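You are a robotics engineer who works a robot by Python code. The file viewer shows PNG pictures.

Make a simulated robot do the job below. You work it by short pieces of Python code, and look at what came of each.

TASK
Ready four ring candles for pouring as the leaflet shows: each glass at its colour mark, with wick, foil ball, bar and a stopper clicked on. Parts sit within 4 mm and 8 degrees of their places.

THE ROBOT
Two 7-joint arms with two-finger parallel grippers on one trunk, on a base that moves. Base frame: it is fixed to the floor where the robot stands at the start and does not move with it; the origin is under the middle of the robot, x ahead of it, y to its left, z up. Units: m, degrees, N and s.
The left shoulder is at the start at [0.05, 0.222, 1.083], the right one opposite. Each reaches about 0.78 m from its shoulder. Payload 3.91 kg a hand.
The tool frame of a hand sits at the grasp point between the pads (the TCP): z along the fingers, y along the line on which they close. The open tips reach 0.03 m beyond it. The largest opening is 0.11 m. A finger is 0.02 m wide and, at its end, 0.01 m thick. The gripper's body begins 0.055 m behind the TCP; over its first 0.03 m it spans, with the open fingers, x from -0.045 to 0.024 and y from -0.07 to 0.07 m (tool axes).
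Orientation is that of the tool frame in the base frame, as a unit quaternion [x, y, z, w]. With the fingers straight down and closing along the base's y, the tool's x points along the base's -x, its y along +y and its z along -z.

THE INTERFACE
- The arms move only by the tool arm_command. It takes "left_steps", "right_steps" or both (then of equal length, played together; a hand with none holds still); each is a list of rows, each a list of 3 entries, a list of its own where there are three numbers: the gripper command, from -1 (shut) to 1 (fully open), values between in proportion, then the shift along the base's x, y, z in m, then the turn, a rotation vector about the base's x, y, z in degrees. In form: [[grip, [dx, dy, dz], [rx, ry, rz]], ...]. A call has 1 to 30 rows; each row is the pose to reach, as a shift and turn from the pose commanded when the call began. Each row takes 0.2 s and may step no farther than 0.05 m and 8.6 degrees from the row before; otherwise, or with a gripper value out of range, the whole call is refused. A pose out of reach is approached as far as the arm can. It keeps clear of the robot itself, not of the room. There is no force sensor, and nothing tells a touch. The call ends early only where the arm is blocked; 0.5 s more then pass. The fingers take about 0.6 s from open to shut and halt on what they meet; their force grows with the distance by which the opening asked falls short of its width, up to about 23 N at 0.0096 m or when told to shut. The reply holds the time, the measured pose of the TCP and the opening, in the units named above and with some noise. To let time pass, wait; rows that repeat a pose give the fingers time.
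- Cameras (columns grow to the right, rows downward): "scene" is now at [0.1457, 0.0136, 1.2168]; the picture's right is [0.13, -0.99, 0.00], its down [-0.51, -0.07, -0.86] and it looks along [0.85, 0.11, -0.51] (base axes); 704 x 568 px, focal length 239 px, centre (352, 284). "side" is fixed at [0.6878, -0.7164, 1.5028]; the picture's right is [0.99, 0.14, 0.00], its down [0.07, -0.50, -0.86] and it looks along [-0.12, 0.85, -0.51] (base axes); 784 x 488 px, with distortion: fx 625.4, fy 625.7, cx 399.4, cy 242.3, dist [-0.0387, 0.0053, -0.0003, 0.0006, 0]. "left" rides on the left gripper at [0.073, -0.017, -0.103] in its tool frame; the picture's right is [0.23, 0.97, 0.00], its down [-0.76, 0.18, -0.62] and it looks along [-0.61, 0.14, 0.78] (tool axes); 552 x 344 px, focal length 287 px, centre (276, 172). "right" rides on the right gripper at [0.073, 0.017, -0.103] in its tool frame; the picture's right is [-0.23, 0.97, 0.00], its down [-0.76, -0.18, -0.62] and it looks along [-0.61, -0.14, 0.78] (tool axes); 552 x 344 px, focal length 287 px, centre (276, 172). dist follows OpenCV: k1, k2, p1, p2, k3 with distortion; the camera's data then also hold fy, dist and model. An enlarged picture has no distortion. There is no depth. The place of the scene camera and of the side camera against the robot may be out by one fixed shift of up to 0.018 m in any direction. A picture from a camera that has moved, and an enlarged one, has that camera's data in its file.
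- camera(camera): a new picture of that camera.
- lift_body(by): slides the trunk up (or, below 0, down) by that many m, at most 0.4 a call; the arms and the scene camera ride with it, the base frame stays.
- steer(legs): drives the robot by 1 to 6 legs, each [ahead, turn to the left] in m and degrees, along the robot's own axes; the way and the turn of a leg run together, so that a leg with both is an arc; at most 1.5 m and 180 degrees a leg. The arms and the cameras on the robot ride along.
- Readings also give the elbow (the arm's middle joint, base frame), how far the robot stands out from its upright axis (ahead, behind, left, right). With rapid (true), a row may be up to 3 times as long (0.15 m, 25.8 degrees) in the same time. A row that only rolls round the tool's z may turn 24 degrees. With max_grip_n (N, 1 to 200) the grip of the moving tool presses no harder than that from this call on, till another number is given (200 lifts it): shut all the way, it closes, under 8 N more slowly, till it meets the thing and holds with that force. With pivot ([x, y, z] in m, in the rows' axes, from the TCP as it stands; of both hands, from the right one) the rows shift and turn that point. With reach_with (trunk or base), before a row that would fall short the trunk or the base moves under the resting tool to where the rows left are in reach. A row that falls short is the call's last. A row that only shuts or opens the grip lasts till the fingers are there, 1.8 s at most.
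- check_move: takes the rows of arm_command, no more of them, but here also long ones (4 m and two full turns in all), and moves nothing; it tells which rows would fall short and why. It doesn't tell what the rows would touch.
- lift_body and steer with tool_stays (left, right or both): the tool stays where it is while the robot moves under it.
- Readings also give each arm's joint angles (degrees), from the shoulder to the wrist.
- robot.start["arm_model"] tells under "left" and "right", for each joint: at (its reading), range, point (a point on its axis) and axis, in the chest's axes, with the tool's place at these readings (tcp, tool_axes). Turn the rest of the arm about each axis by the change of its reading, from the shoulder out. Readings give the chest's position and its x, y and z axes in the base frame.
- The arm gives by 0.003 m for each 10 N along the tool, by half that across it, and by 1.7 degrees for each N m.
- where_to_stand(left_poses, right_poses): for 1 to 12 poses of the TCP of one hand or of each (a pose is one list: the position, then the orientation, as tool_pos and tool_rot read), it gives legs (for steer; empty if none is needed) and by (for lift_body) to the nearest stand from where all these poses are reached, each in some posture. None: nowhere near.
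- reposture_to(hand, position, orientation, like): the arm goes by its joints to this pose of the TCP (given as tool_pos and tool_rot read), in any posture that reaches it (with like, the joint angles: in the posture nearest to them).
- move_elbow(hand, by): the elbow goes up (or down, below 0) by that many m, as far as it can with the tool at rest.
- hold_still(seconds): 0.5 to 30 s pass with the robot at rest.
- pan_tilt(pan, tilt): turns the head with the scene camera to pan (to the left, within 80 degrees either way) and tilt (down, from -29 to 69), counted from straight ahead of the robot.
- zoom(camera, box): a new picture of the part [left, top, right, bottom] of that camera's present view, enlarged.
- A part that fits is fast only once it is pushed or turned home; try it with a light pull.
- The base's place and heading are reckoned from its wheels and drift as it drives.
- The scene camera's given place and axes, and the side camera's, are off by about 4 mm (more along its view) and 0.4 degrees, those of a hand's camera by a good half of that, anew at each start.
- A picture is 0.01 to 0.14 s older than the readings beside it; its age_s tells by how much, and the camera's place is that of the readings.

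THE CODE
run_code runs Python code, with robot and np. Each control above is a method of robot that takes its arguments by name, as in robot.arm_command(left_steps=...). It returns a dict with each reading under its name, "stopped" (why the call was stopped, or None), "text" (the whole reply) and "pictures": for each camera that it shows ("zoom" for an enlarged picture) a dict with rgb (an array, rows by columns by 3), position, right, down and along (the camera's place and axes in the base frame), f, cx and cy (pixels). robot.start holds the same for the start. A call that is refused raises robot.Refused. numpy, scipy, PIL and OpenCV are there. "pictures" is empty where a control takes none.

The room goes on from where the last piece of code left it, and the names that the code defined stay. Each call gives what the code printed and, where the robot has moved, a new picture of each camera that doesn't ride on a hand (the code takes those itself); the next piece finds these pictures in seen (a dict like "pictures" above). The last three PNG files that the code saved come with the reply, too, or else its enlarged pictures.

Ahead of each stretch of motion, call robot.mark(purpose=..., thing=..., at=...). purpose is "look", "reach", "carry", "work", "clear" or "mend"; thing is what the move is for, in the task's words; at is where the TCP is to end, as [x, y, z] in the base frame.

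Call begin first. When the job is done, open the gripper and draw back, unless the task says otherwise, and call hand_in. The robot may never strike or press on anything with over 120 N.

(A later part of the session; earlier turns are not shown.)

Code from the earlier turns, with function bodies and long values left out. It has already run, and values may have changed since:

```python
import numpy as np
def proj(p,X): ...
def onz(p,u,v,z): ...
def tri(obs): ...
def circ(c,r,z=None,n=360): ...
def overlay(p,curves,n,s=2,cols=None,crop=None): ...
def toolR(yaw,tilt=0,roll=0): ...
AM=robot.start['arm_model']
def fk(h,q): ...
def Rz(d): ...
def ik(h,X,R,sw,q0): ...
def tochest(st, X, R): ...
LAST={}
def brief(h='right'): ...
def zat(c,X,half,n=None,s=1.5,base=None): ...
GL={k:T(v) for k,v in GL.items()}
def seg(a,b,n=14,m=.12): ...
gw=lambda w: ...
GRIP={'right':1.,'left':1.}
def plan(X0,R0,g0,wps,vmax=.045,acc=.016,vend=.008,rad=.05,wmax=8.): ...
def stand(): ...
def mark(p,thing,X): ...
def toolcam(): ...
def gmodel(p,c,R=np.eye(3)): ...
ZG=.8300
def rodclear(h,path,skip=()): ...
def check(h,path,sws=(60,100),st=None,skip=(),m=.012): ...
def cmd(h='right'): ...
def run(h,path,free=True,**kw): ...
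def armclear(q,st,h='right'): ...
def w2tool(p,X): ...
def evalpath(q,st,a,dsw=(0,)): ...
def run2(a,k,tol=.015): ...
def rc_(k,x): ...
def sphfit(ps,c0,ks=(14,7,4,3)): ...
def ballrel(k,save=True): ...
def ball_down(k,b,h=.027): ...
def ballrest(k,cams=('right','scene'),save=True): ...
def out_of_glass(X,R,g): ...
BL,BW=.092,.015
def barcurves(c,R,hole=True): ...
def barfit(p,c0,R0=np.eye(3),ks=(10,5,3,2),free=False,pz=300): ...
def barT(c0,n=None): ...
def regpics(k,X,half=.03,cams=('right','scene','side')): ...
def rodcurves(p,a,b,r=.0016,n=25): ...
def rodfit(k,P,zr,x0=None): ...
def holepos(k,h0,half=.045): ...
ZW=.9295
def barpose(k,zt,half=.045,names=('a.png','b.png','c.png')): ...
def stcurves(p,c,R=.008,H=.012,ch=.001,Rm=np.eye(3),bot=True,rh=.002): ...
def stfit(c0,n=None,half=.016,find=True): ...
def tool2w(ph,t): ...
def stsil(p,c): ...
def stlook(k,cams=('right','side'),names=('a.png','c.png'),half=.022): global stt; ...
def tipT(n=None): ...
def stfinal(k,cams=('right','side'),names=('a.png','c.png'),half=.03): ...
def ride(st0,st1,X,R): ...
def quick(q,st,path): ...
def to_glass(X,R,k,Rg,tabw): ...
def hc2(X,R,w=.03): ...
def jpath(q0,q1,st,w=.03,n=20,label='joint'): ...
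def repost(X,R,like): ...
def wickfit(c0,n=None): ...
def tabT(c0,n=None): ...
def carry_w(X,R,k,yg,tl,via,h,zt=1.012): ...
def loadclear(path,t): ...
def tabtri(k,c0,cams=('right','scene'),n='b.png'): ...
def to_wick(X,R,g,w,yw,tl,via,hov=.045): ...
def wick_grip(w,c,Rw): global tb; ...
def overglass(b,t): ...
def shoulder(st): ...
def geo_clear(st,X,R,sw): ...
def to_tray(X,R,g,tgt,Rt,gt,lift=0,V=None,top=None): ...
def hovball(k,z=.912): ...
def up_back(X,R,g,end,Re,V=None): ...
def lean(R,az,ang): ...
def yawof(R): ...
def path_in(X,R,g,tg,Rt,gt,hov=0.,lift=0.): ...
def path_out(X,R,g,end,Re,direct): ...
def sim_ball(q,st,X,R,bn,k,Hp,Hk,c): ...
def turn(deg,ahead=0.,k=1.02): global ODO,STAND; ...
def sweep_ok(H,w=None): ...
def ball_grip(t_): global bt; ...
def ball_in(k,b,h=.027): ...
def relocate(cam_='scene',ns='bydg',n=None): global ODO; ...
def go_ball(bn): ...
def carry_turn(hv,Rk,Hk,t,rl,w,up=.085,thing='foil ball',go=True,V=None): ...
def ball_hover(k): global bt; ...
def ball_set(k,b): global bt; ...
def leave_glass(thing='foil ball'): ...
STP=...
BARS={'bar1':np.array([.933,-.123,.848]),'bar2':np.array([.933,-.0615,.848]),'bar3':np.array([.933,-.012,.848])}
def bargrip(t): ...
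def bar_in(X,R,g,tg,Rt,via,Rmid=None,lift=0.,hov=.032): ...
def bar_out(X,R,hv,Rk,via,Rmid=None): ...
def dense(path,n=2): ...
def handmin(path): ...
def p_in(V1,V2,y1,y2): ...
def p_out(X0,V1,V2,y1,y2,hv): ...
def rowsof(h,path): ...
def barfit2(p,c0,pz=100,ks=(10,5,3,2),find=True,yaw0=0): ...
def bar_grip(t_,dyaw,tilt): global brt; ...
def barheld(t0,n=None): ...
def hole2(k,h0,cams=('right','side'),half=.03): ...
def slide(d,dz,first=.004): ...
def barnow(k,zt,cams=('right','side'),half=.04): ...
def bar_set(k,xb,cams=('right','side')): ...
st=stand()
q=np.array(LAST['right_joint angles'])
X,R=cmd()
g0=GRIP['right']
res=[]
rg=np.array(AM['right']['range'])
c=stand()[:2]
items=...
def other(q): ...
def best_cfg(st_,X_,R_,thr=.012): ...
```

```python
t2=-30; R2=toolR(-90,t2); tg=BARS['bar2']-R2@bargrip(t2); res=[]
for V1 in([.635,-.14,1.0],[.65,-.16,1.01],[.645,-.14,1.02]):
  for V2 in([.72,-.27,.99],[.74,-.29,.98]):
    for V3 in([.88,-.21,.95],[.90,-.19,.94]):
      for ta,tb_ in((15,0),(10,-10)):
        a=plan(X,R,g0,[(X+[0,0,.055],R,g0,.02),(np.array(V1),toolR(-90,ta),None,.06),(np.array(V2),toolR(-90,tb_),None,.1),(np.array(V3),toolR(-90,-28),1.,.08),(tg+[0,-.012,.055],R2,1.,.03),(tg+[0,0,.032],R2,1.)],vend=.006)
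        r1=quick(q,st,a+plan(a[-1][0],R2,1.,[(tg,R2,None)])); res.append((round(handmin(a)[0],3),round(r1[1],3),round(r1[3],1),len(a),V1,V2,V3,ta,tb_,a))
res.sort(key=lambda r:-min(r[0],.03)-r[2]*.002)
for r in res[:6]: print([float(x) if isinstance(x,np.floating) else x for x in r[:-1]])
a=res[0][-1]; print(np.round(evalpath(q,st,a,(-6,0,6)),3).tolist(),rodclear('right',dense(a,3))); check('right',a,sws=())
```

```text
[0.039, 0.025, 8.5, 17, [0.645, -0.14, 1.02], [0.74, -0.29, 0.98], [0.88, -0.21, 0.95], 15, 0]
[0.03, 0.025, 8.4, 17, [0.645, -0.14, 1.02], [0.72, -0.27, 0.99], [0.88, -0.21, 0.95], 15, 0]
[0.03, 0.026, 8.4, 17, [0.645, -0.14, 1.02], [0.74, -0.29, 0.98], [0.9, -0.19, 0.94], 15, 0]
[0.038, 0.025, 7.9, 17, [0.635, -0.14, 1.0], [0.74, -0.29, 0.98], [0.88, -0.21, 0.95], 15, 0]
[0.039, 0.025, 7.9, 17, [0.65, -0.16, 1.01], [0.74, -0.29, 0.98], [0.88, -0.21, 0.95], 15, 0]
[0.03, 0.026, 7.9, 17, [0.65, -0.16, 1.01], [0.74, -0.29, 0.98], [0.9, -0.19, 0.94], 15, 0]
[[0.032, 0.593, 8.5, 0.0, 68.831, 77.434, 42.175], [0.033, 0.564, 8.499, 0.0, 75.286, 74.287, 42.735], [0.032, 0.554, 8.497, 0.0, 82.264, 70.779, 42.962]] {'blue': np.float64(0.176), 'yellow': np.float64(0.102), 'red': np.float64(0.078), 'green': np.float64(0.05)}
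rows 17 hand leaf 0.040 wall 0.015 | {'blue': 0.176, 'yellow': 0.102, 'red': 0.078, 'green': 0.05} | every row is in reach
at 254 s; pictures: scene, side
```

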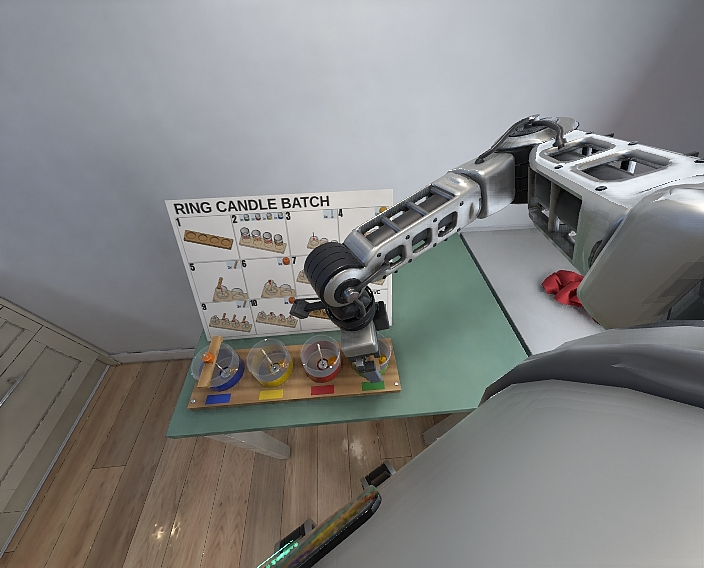

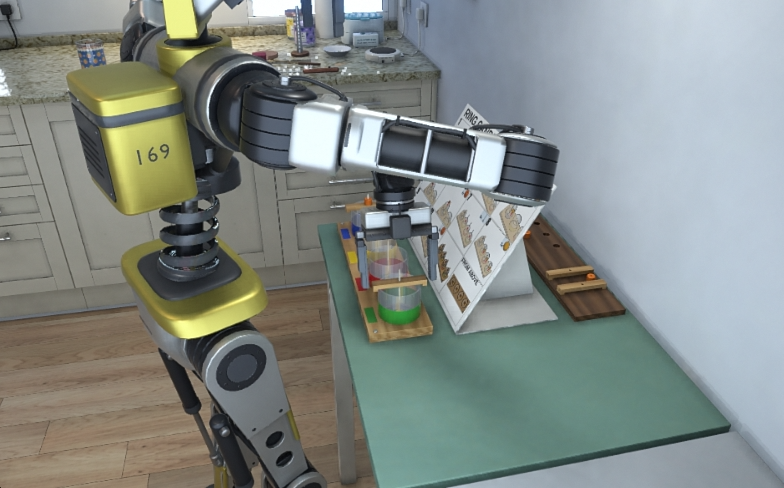

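```python
mark('reach','bar',tg)
if run('right',a):
    brief(); print(armclear(LAST['right_joint angles'],stand()))
    p=zat('right',BARS['bar2'],.045); cb,yb,e=barfit2(p,BARS['bar2'].copy()); t_=w2tool(p,cb); print(cb,yb,e,t_); overlay(p,barcurves(cb,Rz(yb)),'a.png',2)
    Xm,Rm=toolcam(); print(Xm,cmd()[0],yawof(Rm))
    ps=zat('side',BARS['bar2']+[0,0,.015],.04); cs,ys,e=barfit2(ps,BARS['bar2']+[-.002,.001,0],1e4,find=False); print('side',cs,ys,e)
    dS=cs-cb; w=.11
    tips=[np.array([[sx*.01,sy*(w/2+t),.0255] for sx,t in((-1,0),(1,0),(1,.0105),(-1,.0105))])@Rm.T+Xm+dS for sy in(-1,1)]
    overlay(ps,barcurves(cs,Rz(ys))+[np.concatenate([seg(t[i],t[(i+1)%4],8,0) for i in range(4)]) for t in tips],'b.png',1.5)
```

```text
t 257.6 stop None right X [ 0.9365 -0.0686  0.8976] grip 0.1092 q [72.2, 41.9, -95.8, 42.0, -53.5, 58.9, -79.7] sw 78 elb [ 0.6872 -0.2631  1.1648] chest z 1.2417
(np.float64(0.03216235465028417), np.float64(0.03893879517200864), array([ 0.6869, -0.262 ,  1.1675]))
[ 0.9351 -0.0612  0.8467] -0.39074554838706294 0.3085871972952712 [-0.0209 -0.0014  0.0464]
[ 0.9372 -0.0674  0.898 ] [ 0.9354 -0.0701  0.899 ] -89.67913740827255
side [ 0.9328 -0.0621  0.848 ] 0.3297538057639565 0.4922454501986904
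at 258 s; pictures: scene, side, a.png, b.png
```

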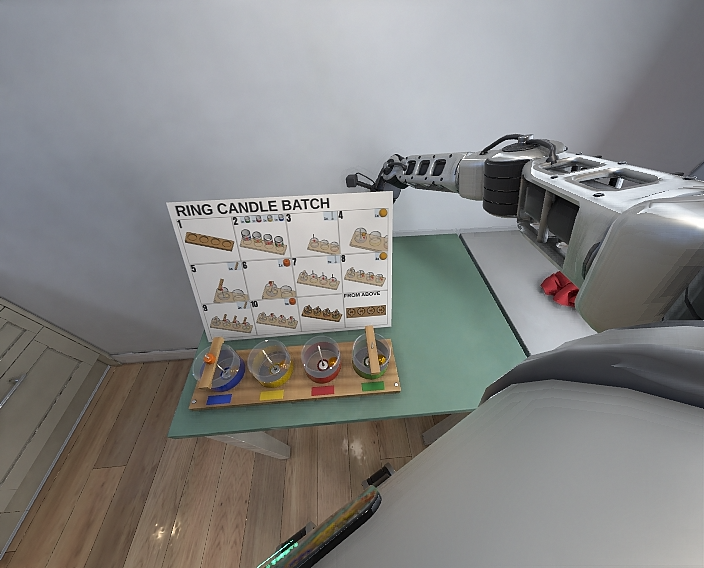

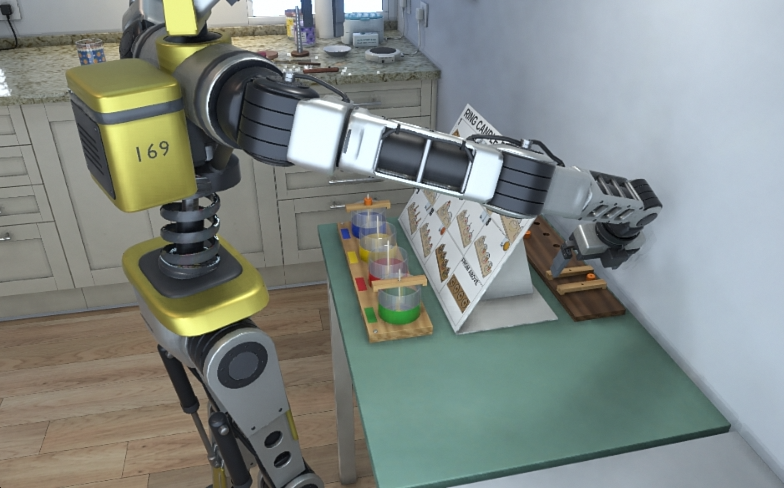

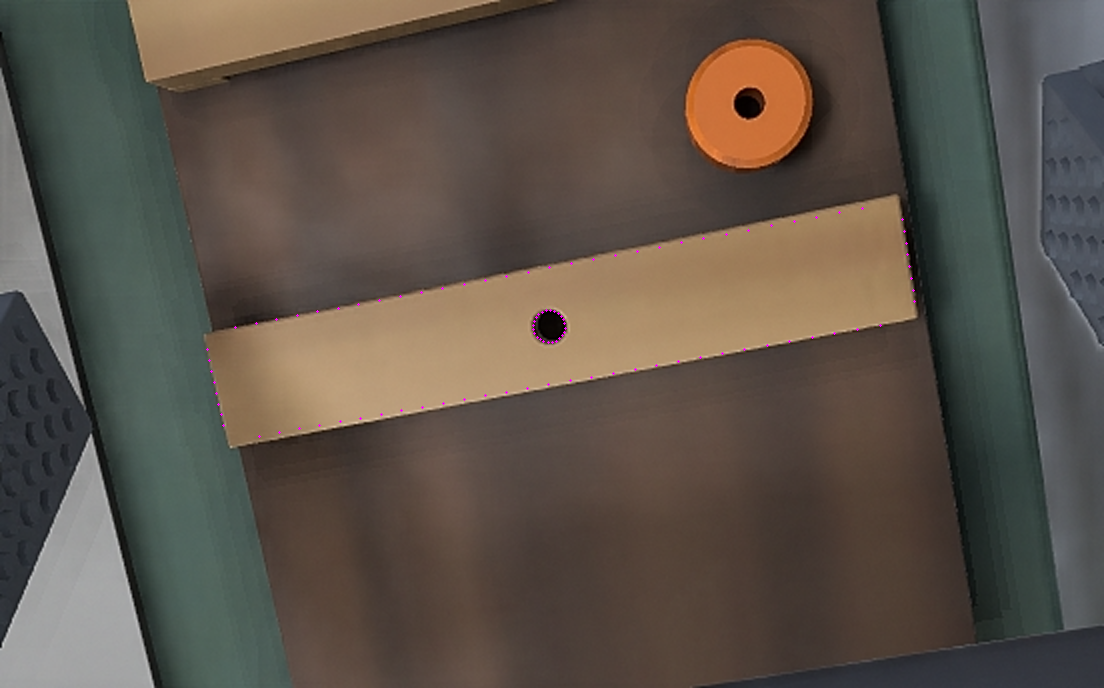

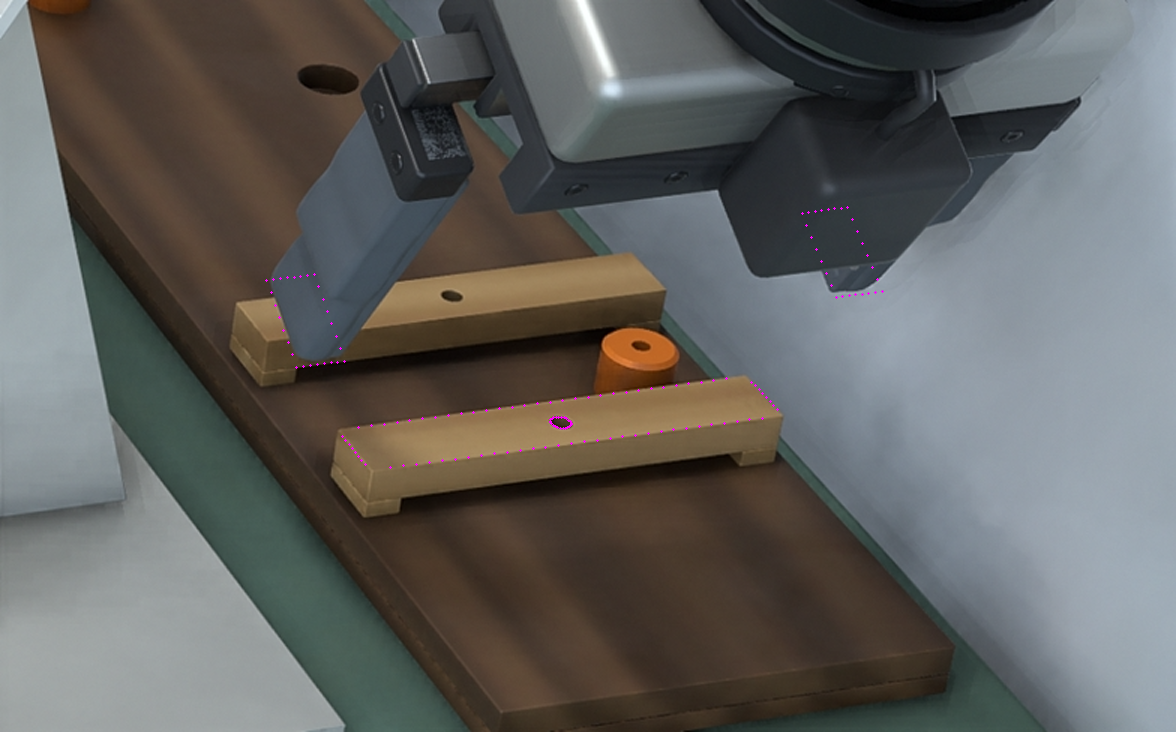

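```python
x_,t,e=stfit(np.array([.964,-.0385,.848]),half=.02); print('stx',x_,e)
p3=zat('right',BARS['bar3'],.045); print('bar3',barfit2(p3,BARS['bar3'].copy()))
if bar_grip(t_,-.5,-30): zat('side',BARS['bar2']+[0,0,.005],.04,'b.png')
```

```text
stx [ 0.9654 -0.0382  0.8448] 0.24354902451938906
bar3 (array([ 0.935 , -0.0117,  0.8469]), np.float64(0.7796899518218972), np.float64(0.48839103612309254))
down       n4 arm 0.028(r3) 0.043 hand 0.073 0.015 lim 36(J4 r3) sing 48 err 0.000 sw 77..77 end 77 [ 68.  40. -95.  38. -52.  57. -83.]
bar in tool [-0.0033  0.0012  0.0214] [-0.0038  0.      0.0198] -0.36757750009895945 -90.4822959323239 0.48347804998680355
t 260.1 stop None right X [ 0.9344 -0.0721  0.8669] grip 0.0936 q [68.0, 38.9, -94.2, 36.2, -52.2, 57.6, -83.5] sw 78 elb [ 0.6831 -0.2479  1.1463] chest z 1.2417
held [0.0001 0.0009 0.0137] yaw 0.1 roll -3.5 e 0.20
at 260 s; pictures: scene, side, a.png, b.png
```

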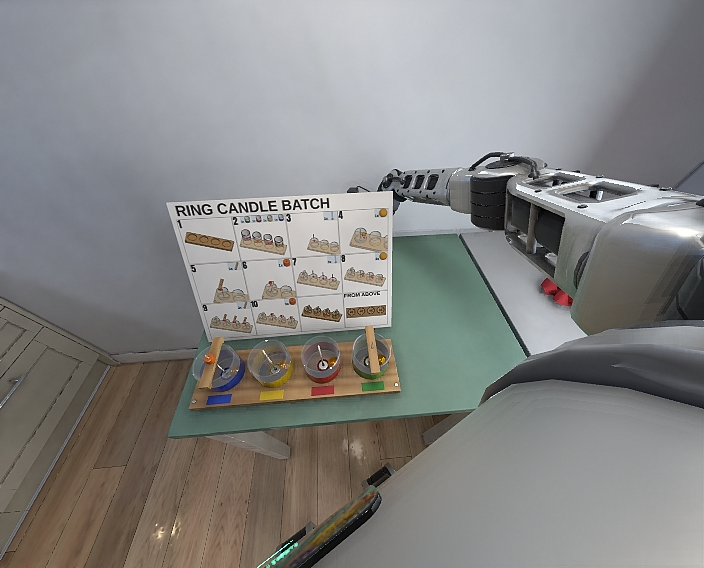

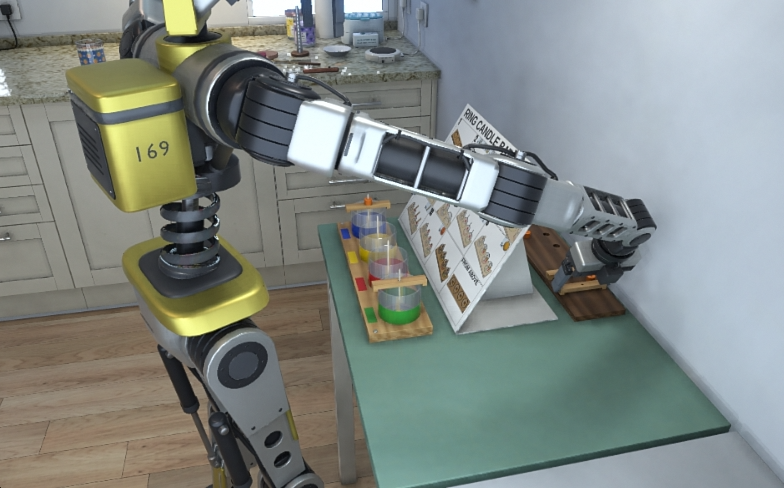

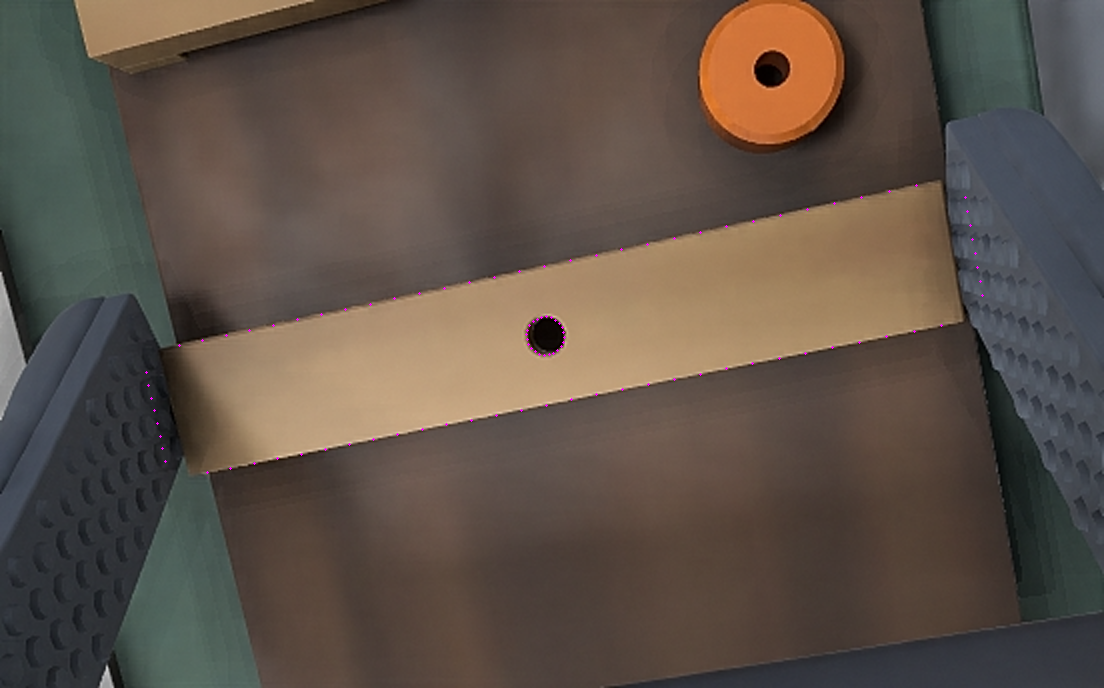

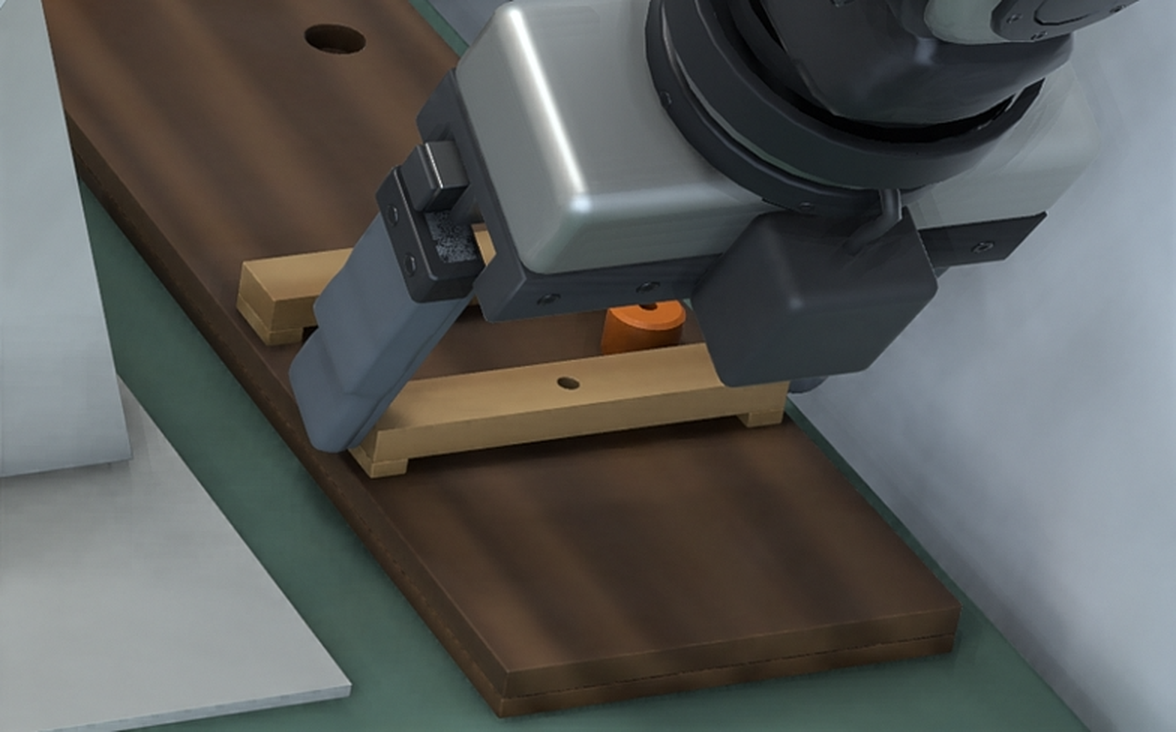

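```python
print(BW); BW=.0158
brt=barheld(np.array([-.0033,0,.020]),'a.png')
st=stand(); q=np.array(LAST['right_joint angles']); X,R=cmd(); h2=np.r_[GL['red'][:2],ZW+.008+.0125]-R2@brt; res=[]
for V2 in([.75,-.27,.99],[.73,-.28,1.0]):
  for V3,t3 in(([.645,-.13,1.02],0),([.64,-.11,1.02],-5),([.65,-.14,1.03],8)):
    for t4 in(-10,-18):
        b=plan(X,R,-1.,[(X+[0,0,.03],R,None,.02),(X+[-.012,-.08,.07],R,None,.05),(np.array(V2),toolR(-90,-15),None,.1),(np.array(V3),toolR(-90,t3),None,.08),(h2+[0,.006,.028],toolR(-90,t4),None,.02),(h2,R2,None)],vend=.006)
        bw=[(x_,r_,gw(.094)) for x_,r_,g in b]; r2=quick(q,st,bw); res.append((round(handmin(bw)[0],3),round(r2[1],3),round(r2[3],1),len(b),V2,V3,t3,t4,np.round(r2[0]),b))
res.sort(key=lambda r:-min(r[0],.03)-r[2]*.002)
for r in res[:6]: print([float(x) if isinstance(x,np.floating) else x for x in r[:-1]])
b=res[0][-1]; bw=[(x_,r_,gw(.094)) for x_,r_,g in b]; print(np.round(evalpath(q,st,b,(-6,0,6)),3).tolist()); check('right',bw,sws=())
Q=np.array([x_+r_@brt for x_,r_,g in dense(b,4)]); print('lowest bar top over green',Q[(np.abs(Q[:,1]-GL['green'][1])<.03)&(Q[:,0]<.7)][:,2].min())
```

```text
0.015
held [-0.0037  0.      0.0198] yaw 0.2 roll 0.3 e 0.25
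[0.033, 0.029, 5.0, 20, [0.75, -0.27, 0.99], [0.645, -0.13, 1.02], 0, -10, array([  71.,   59.,  -99.,  139., -126.,   53.,   23.])]
[0.033, 0.029, 5.0, 20, [0.75, -0.27, 0.99], [0.65, -0.14, 1.03], 8, -10, array([  70.,   59.,  -97.,  139., -126.,   54.,   22.])]
[0.033, 0.029, 5.0, 19, [0.75, -0.27, 0.99], [0.65, -0.14, 1.03], 8, -18, array([  70.,   59.,  -98.,  139., -126.,   54.,   22.])]
[0.035, 0.029, 5.0, 20, [0.73, -0.28, 1.0], [0.645, -0.13, 1.02], 0, -10, array([  70.,   59.,  -98.,  139., -126.,   54.,   22.])]
[0.035, 0.029, 5.0, 20, [0.73, -0.28, 1.0], [0.64, -0.11, 1.02], -5, -10, array([  72.,   59.,  -99.,  139., -126.,   53.,   23.])]
[0.035, 0.029, 5.0, 20, [0.73, -0.28, 1.0], [0.65, -0.14, 1.03], 8, -10, array([  69.,   59.,  -96.,  139., -126.,   55.,   22.])]
[[0.029, 3.043, 5.046, 0.0, 85.586, 78.379, 57.846], [0.029, 2.942, 5.045, 0.0, 89.843, 71.075, 58.678], [0.029, 2.905, 5.044, 0.0, 93.914, 63.834, 58.967]]
rows 20 hand leaf 0.033 wall 0.015 | {'blue': 0.185, 'yellow': 0.096, 'red': 0.047, 'green': 0.053} | every row is in reach
lowest bar top over green 0.9863677574042589
at 260 s; pictures: scene, side, a.png
```

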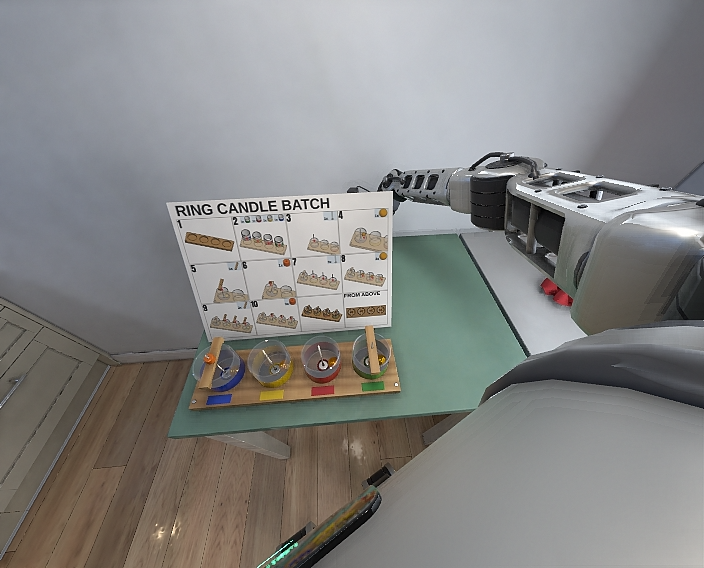

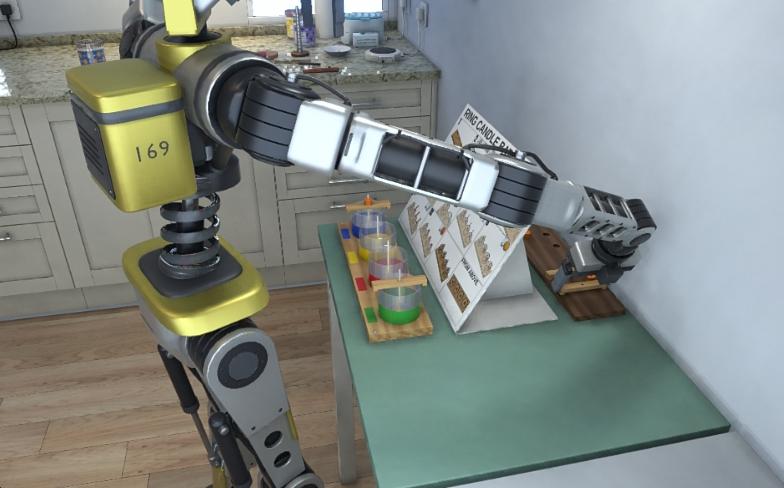

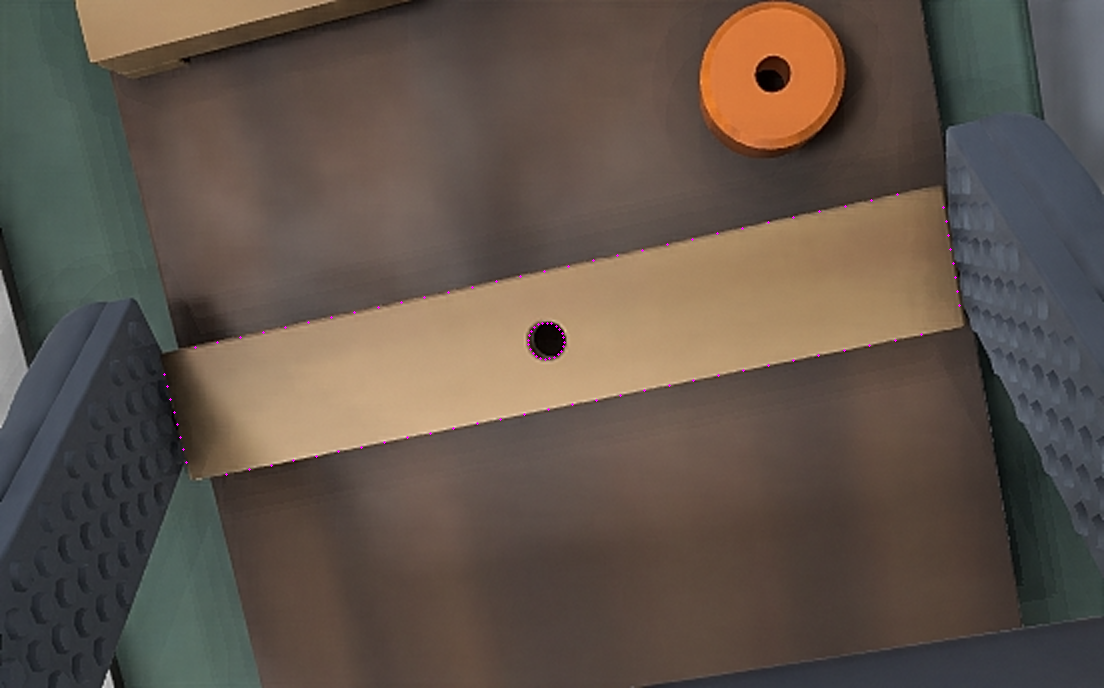

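```python
mark('carry','bar',h2+[0,0,-.044])
if run('right',b):
    brief(); brt=barheld(brt); P=regpics('red',GL['red']+[0,0,.10],.04); hb=tool2w(P['right'],brt); print((hb-GL['red'])*1000,{k:np.round(v*1000,1) for k,v in P.items() if k.endswith('_x')})
    for c,n,s in(('right','a.png',2),('scene','b.png',1.5),('side','c.png',1.5)): overlay(P[c],barcurves(hb,np.eye(3))+[circ(np.r_[GL['red'][:2],ZW],.0016,None,10)]+gmodel(P[c],GL['red']),n,s)
```

```text
t 264.6 stop None right X [0.5861 0.0281 0.9697] grip 0.0936 q [75.0, 58.8, -101.4, 139.4, -125.6, 52.5, 23.6] sw 88 elb [ 0.6593 -0.341   1.1888] chest z 1.2377
held [-0.0037 -0.0001  0.0199] yaw 0.6 roll -2.7 e 0.28
[ -1.9875   3.0494 110.3123] {'right_x': array([ 1.5, -0.9,  8.3]), 'scene_x': array([-0. ,  0.1,  0.1]), 'side_x': array([ 0., -0.,  0.])}
at 265 s; pictures: scene, side, a.png, b.png, c.png
```

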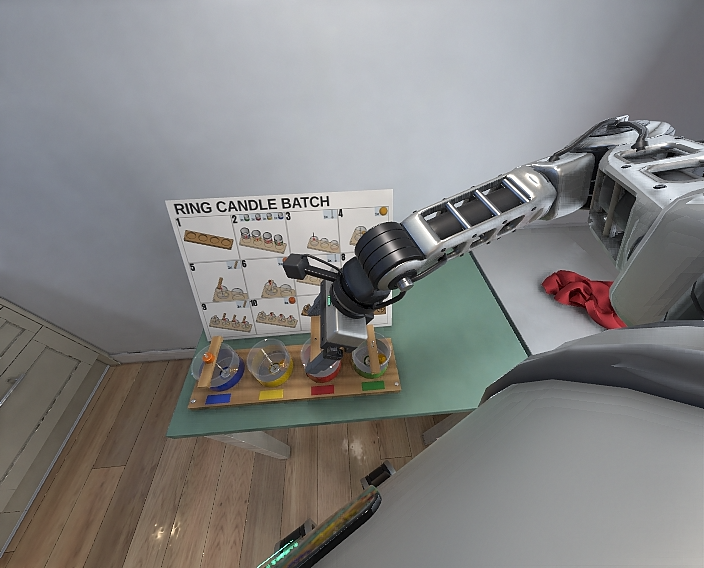

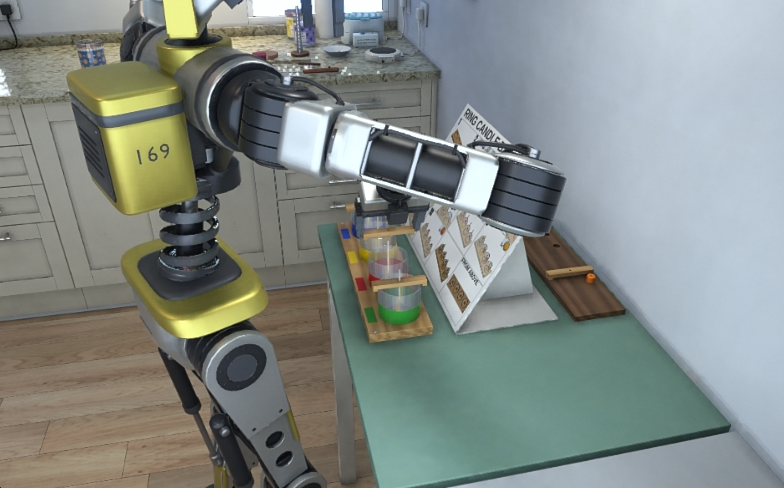

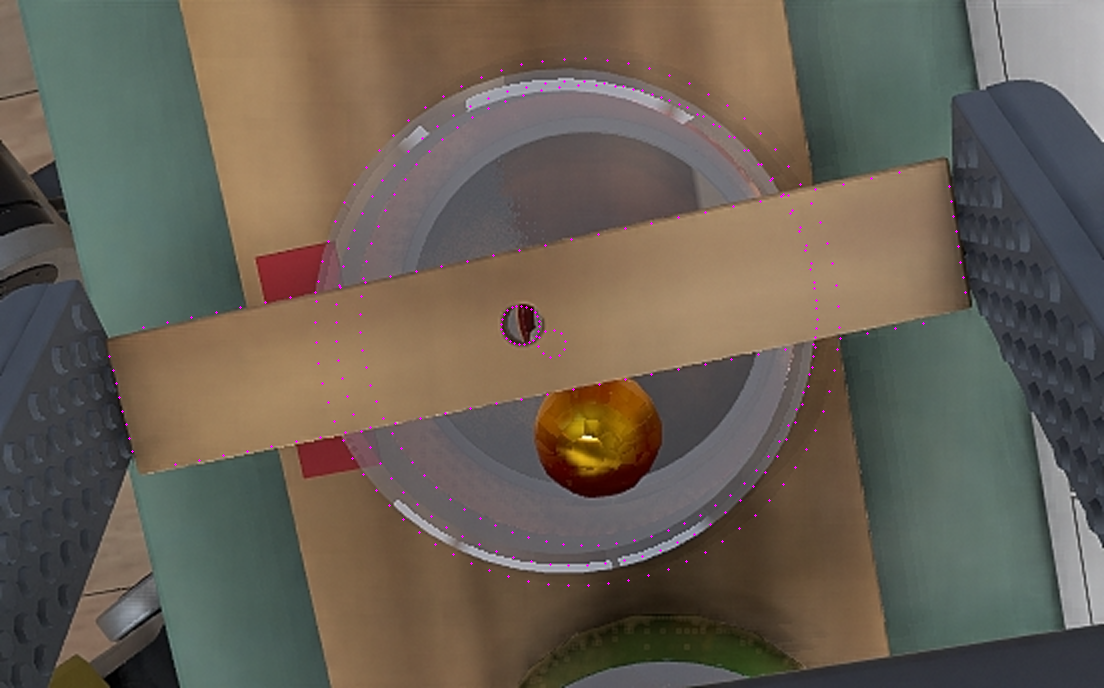

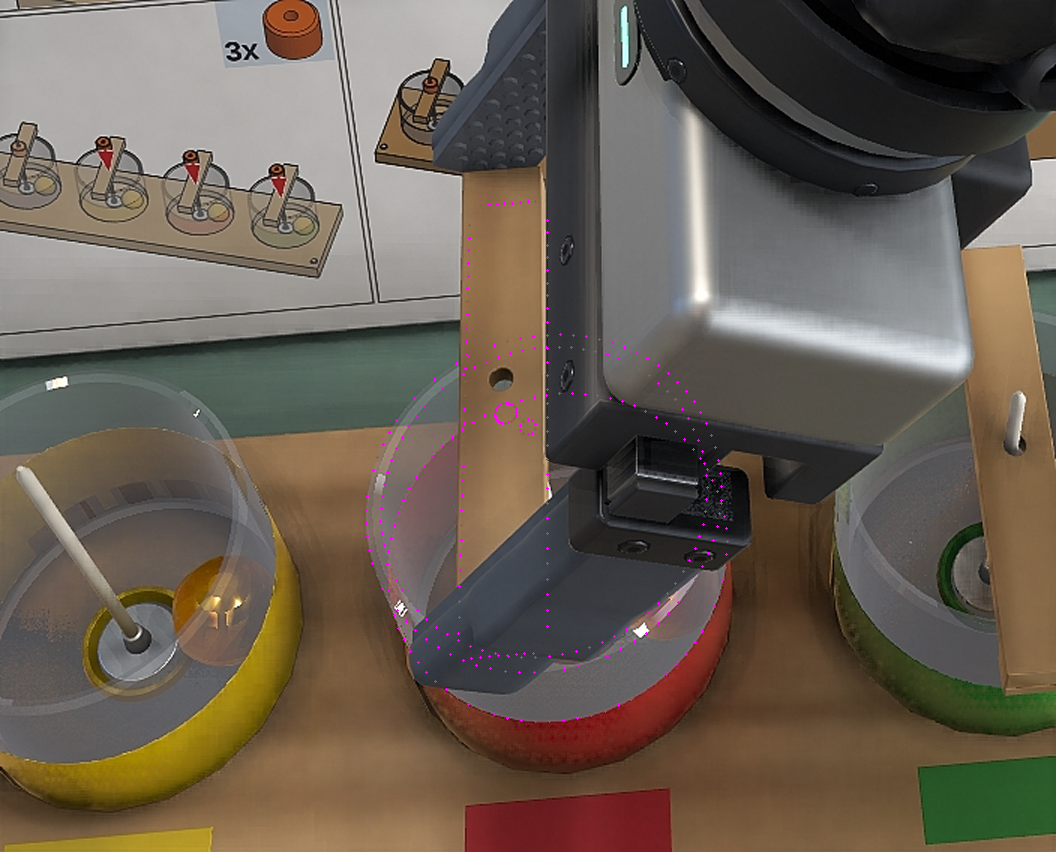

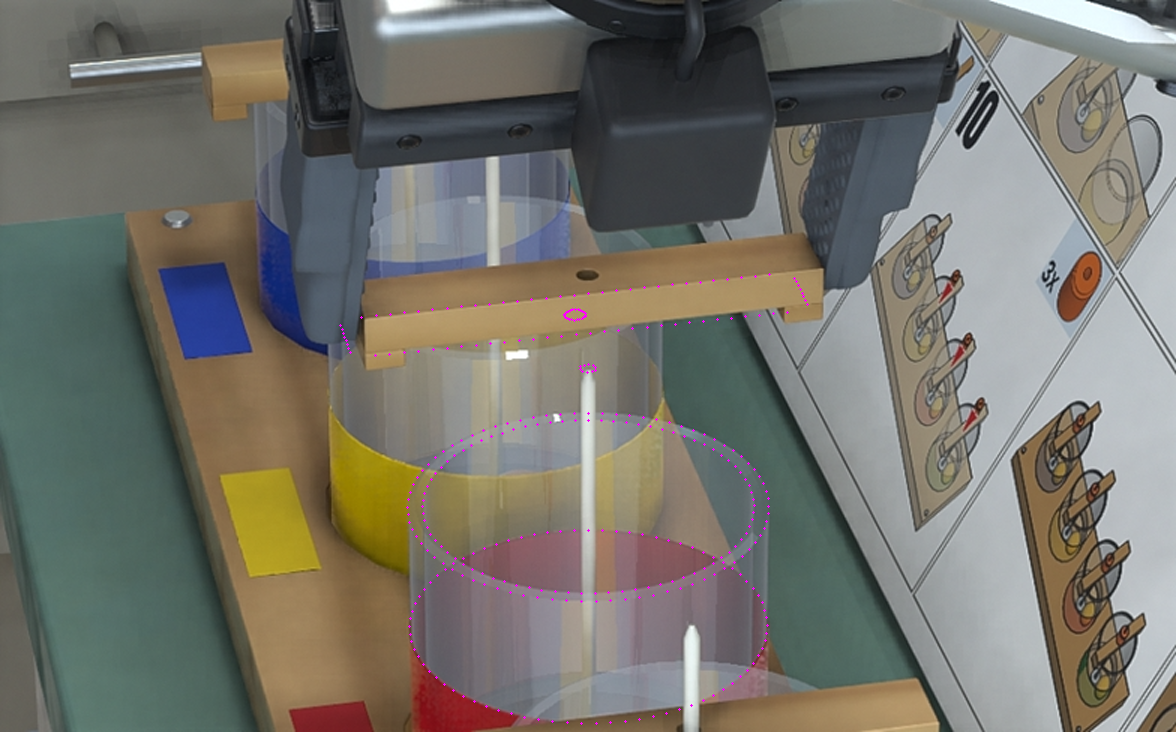

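```python
h0,r=tri([(P['scene'],501/1.5,378/1.5),(P['side'],587/1.5,275/1.5)]); print((h0-GL['red'])*1000,r*1000)
hb2,P=hole2('red',h0,('scene','side'))
xb=barnow('red',hb2[2],('scene','side'))
print('tip by side',(onz(P['side'],*proj(P['side'],np.r_[GL['red'][:2],ZW])[0],ZW)-GL['red'])*1000)
```

```text
[  0.6433   2.9476 119.3228] [0.2342 0.2342]
hole [  0.7727   2.8991 119.3766] [0.4782 0.4782]
bar [  0.4156   2.7858 119.3559] [-0.9947  0.0756  0.954 ] 0.33021702040964884
tip by side [-0.      0.     99.4083]
at 265 s; pictures: a.png, c.png
```

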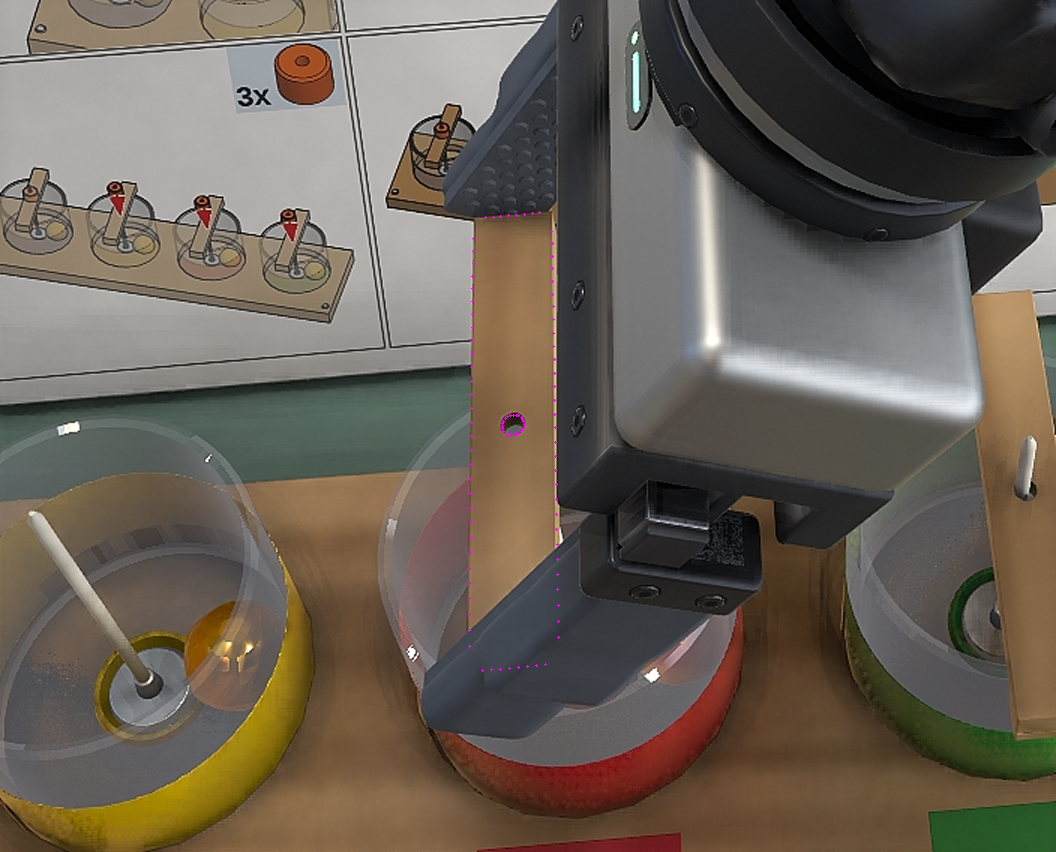

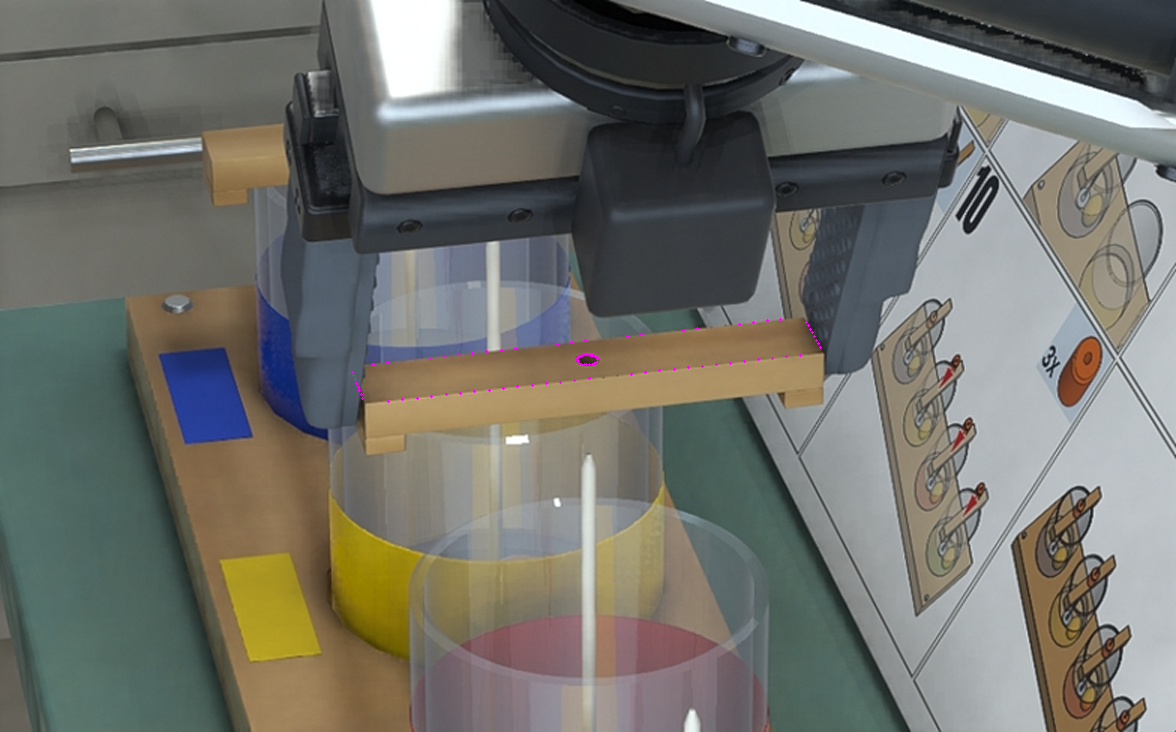

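```python
X,R=cmd(); print(rodclear('right',[(X+[0,-.003,-.043],R,gw(.094))]))
slide([-.0005,-.0028],-.0375)
xb=barnow('red',ZG+.082,('scene','side')); zat('right',GL['red']+[0,0,.08],.04,'b.png',2)
```

```text
{'blue': np.float64(0.187), 'yellow': np.float64(0.096), 'red': np.float64(0.045), 'green': np.float64(0.029)}
t 266.5 stop None right X [0.5838 0.025  0.9317] grip 0.0936 q [69.8, 57.9, -104.8, 135.9, -133.6, 48.6, 24.5] sw 87 elb [ 0.6568 -0.3402  1.1727] chest z 1.2395
bar [-1.3806 -0.8392 82.6355] [-0.9389  0.211   1.0134] 0.2669588353943481
at 267 s; pictures: scene, side, a.png, c.png, b.png
```

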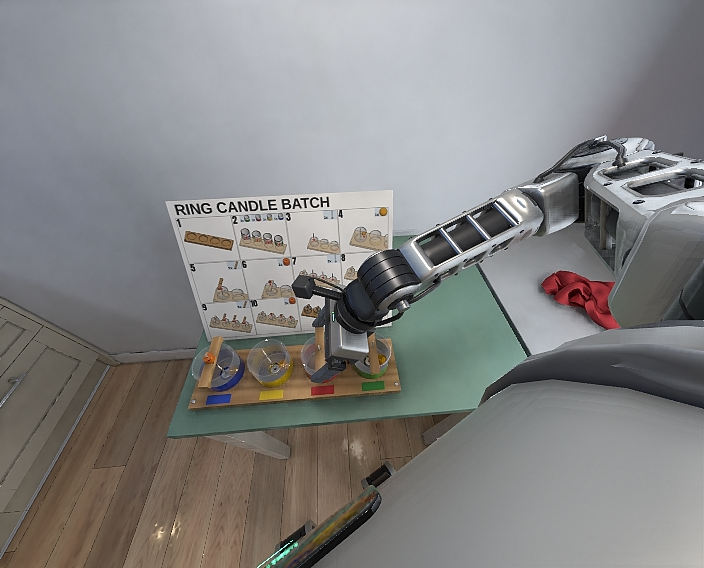

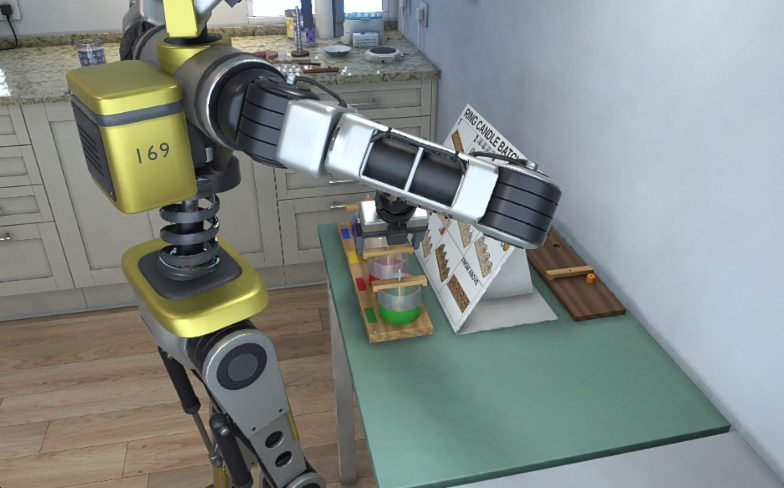

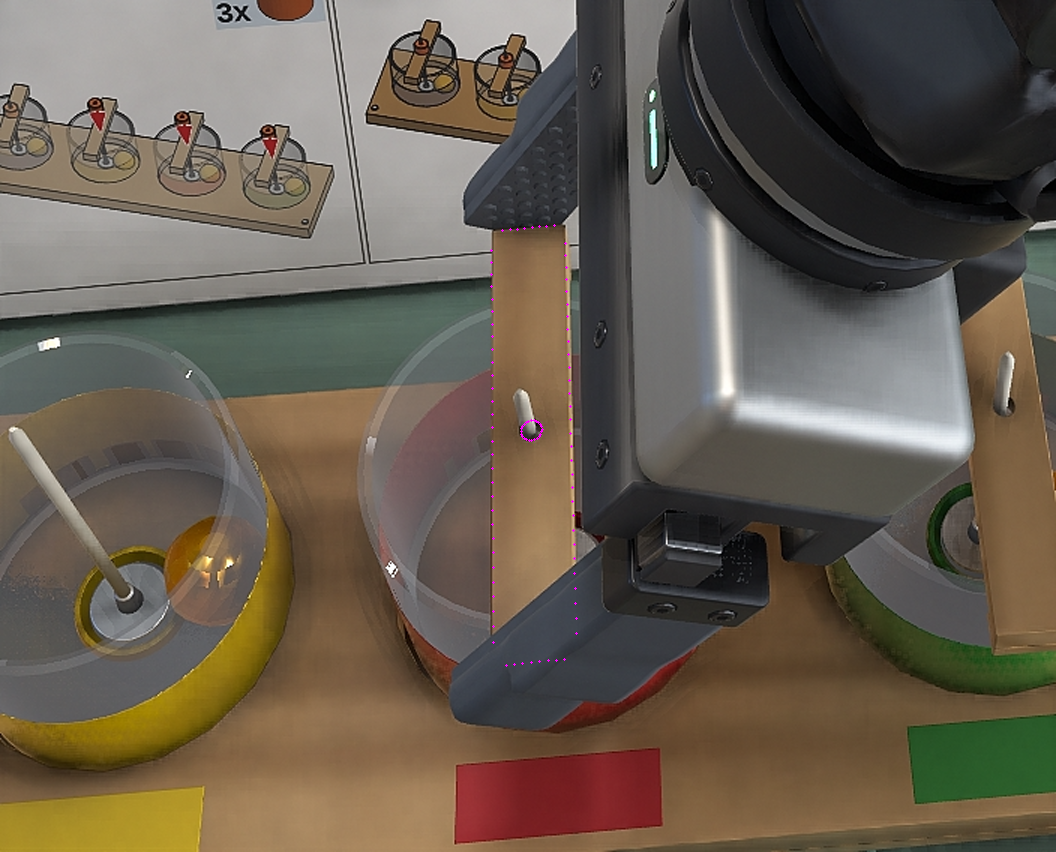

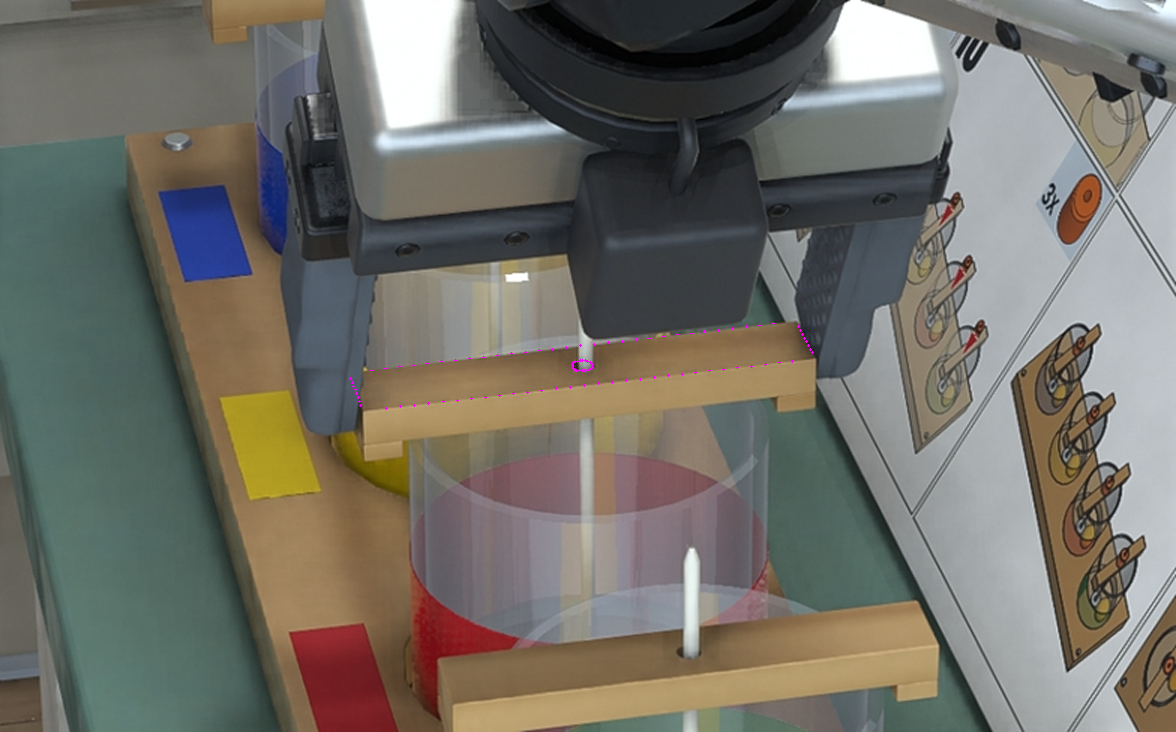

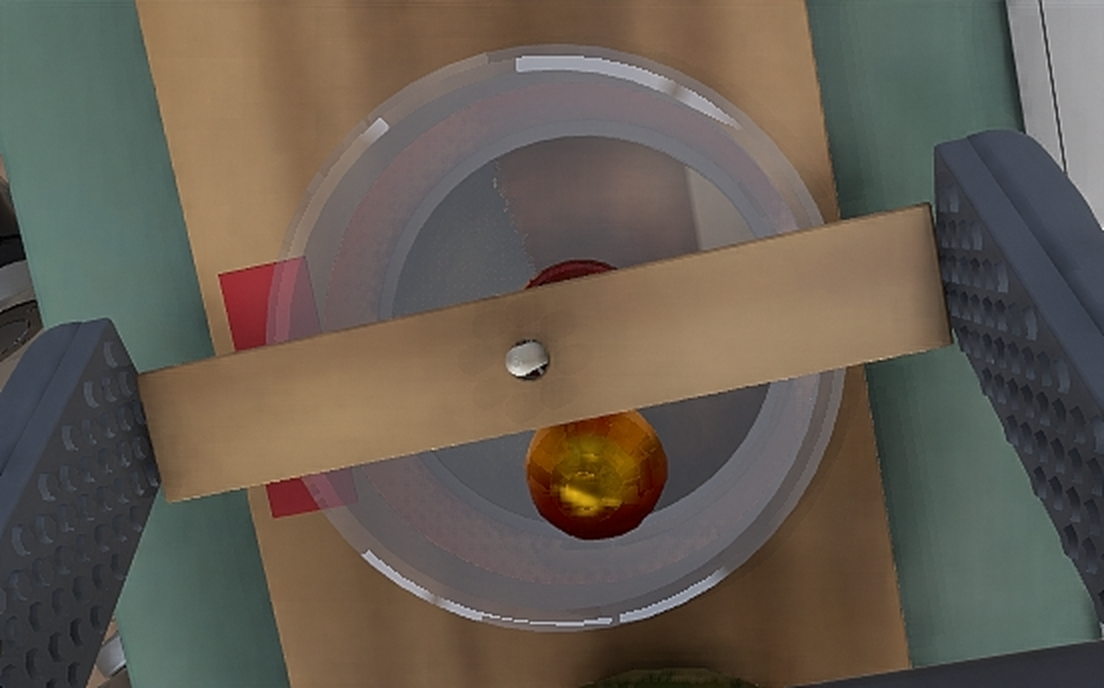

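```python
xb=bar_set('red',xb,('scene','side'))
```

```text
t 267.4 stop None right X [0.5858 0.0253 0.9251] grip 0.0936 q [69.0, 57.5, -104.9, 134.8, -134.3, 47.9, 24.3] sw 87 elb [ 0.6546 -0.3385  1.1706] chest z 1.2396
bar [ 0.5942 -0.0704 76.5836] [-0.5387  0.0835  0.9011] 0.4229232447061221
t 268.1 stop None right X [0.5858 0.0253 0.925 ] grip 0.1056 q [68.9, 57.5, -104.9, 134.8, -134.4, 47.9, 24.3] sw 87 elb [ 0.6546 -0.3385  1.1706] chest z 1.2395
bar [ 5.1278  0.0179 76.5841] [-0.4394  0.0912  1.0201] 0.32490205956704266
at 268 s; pictures: scene, side, a.png, c.png
```

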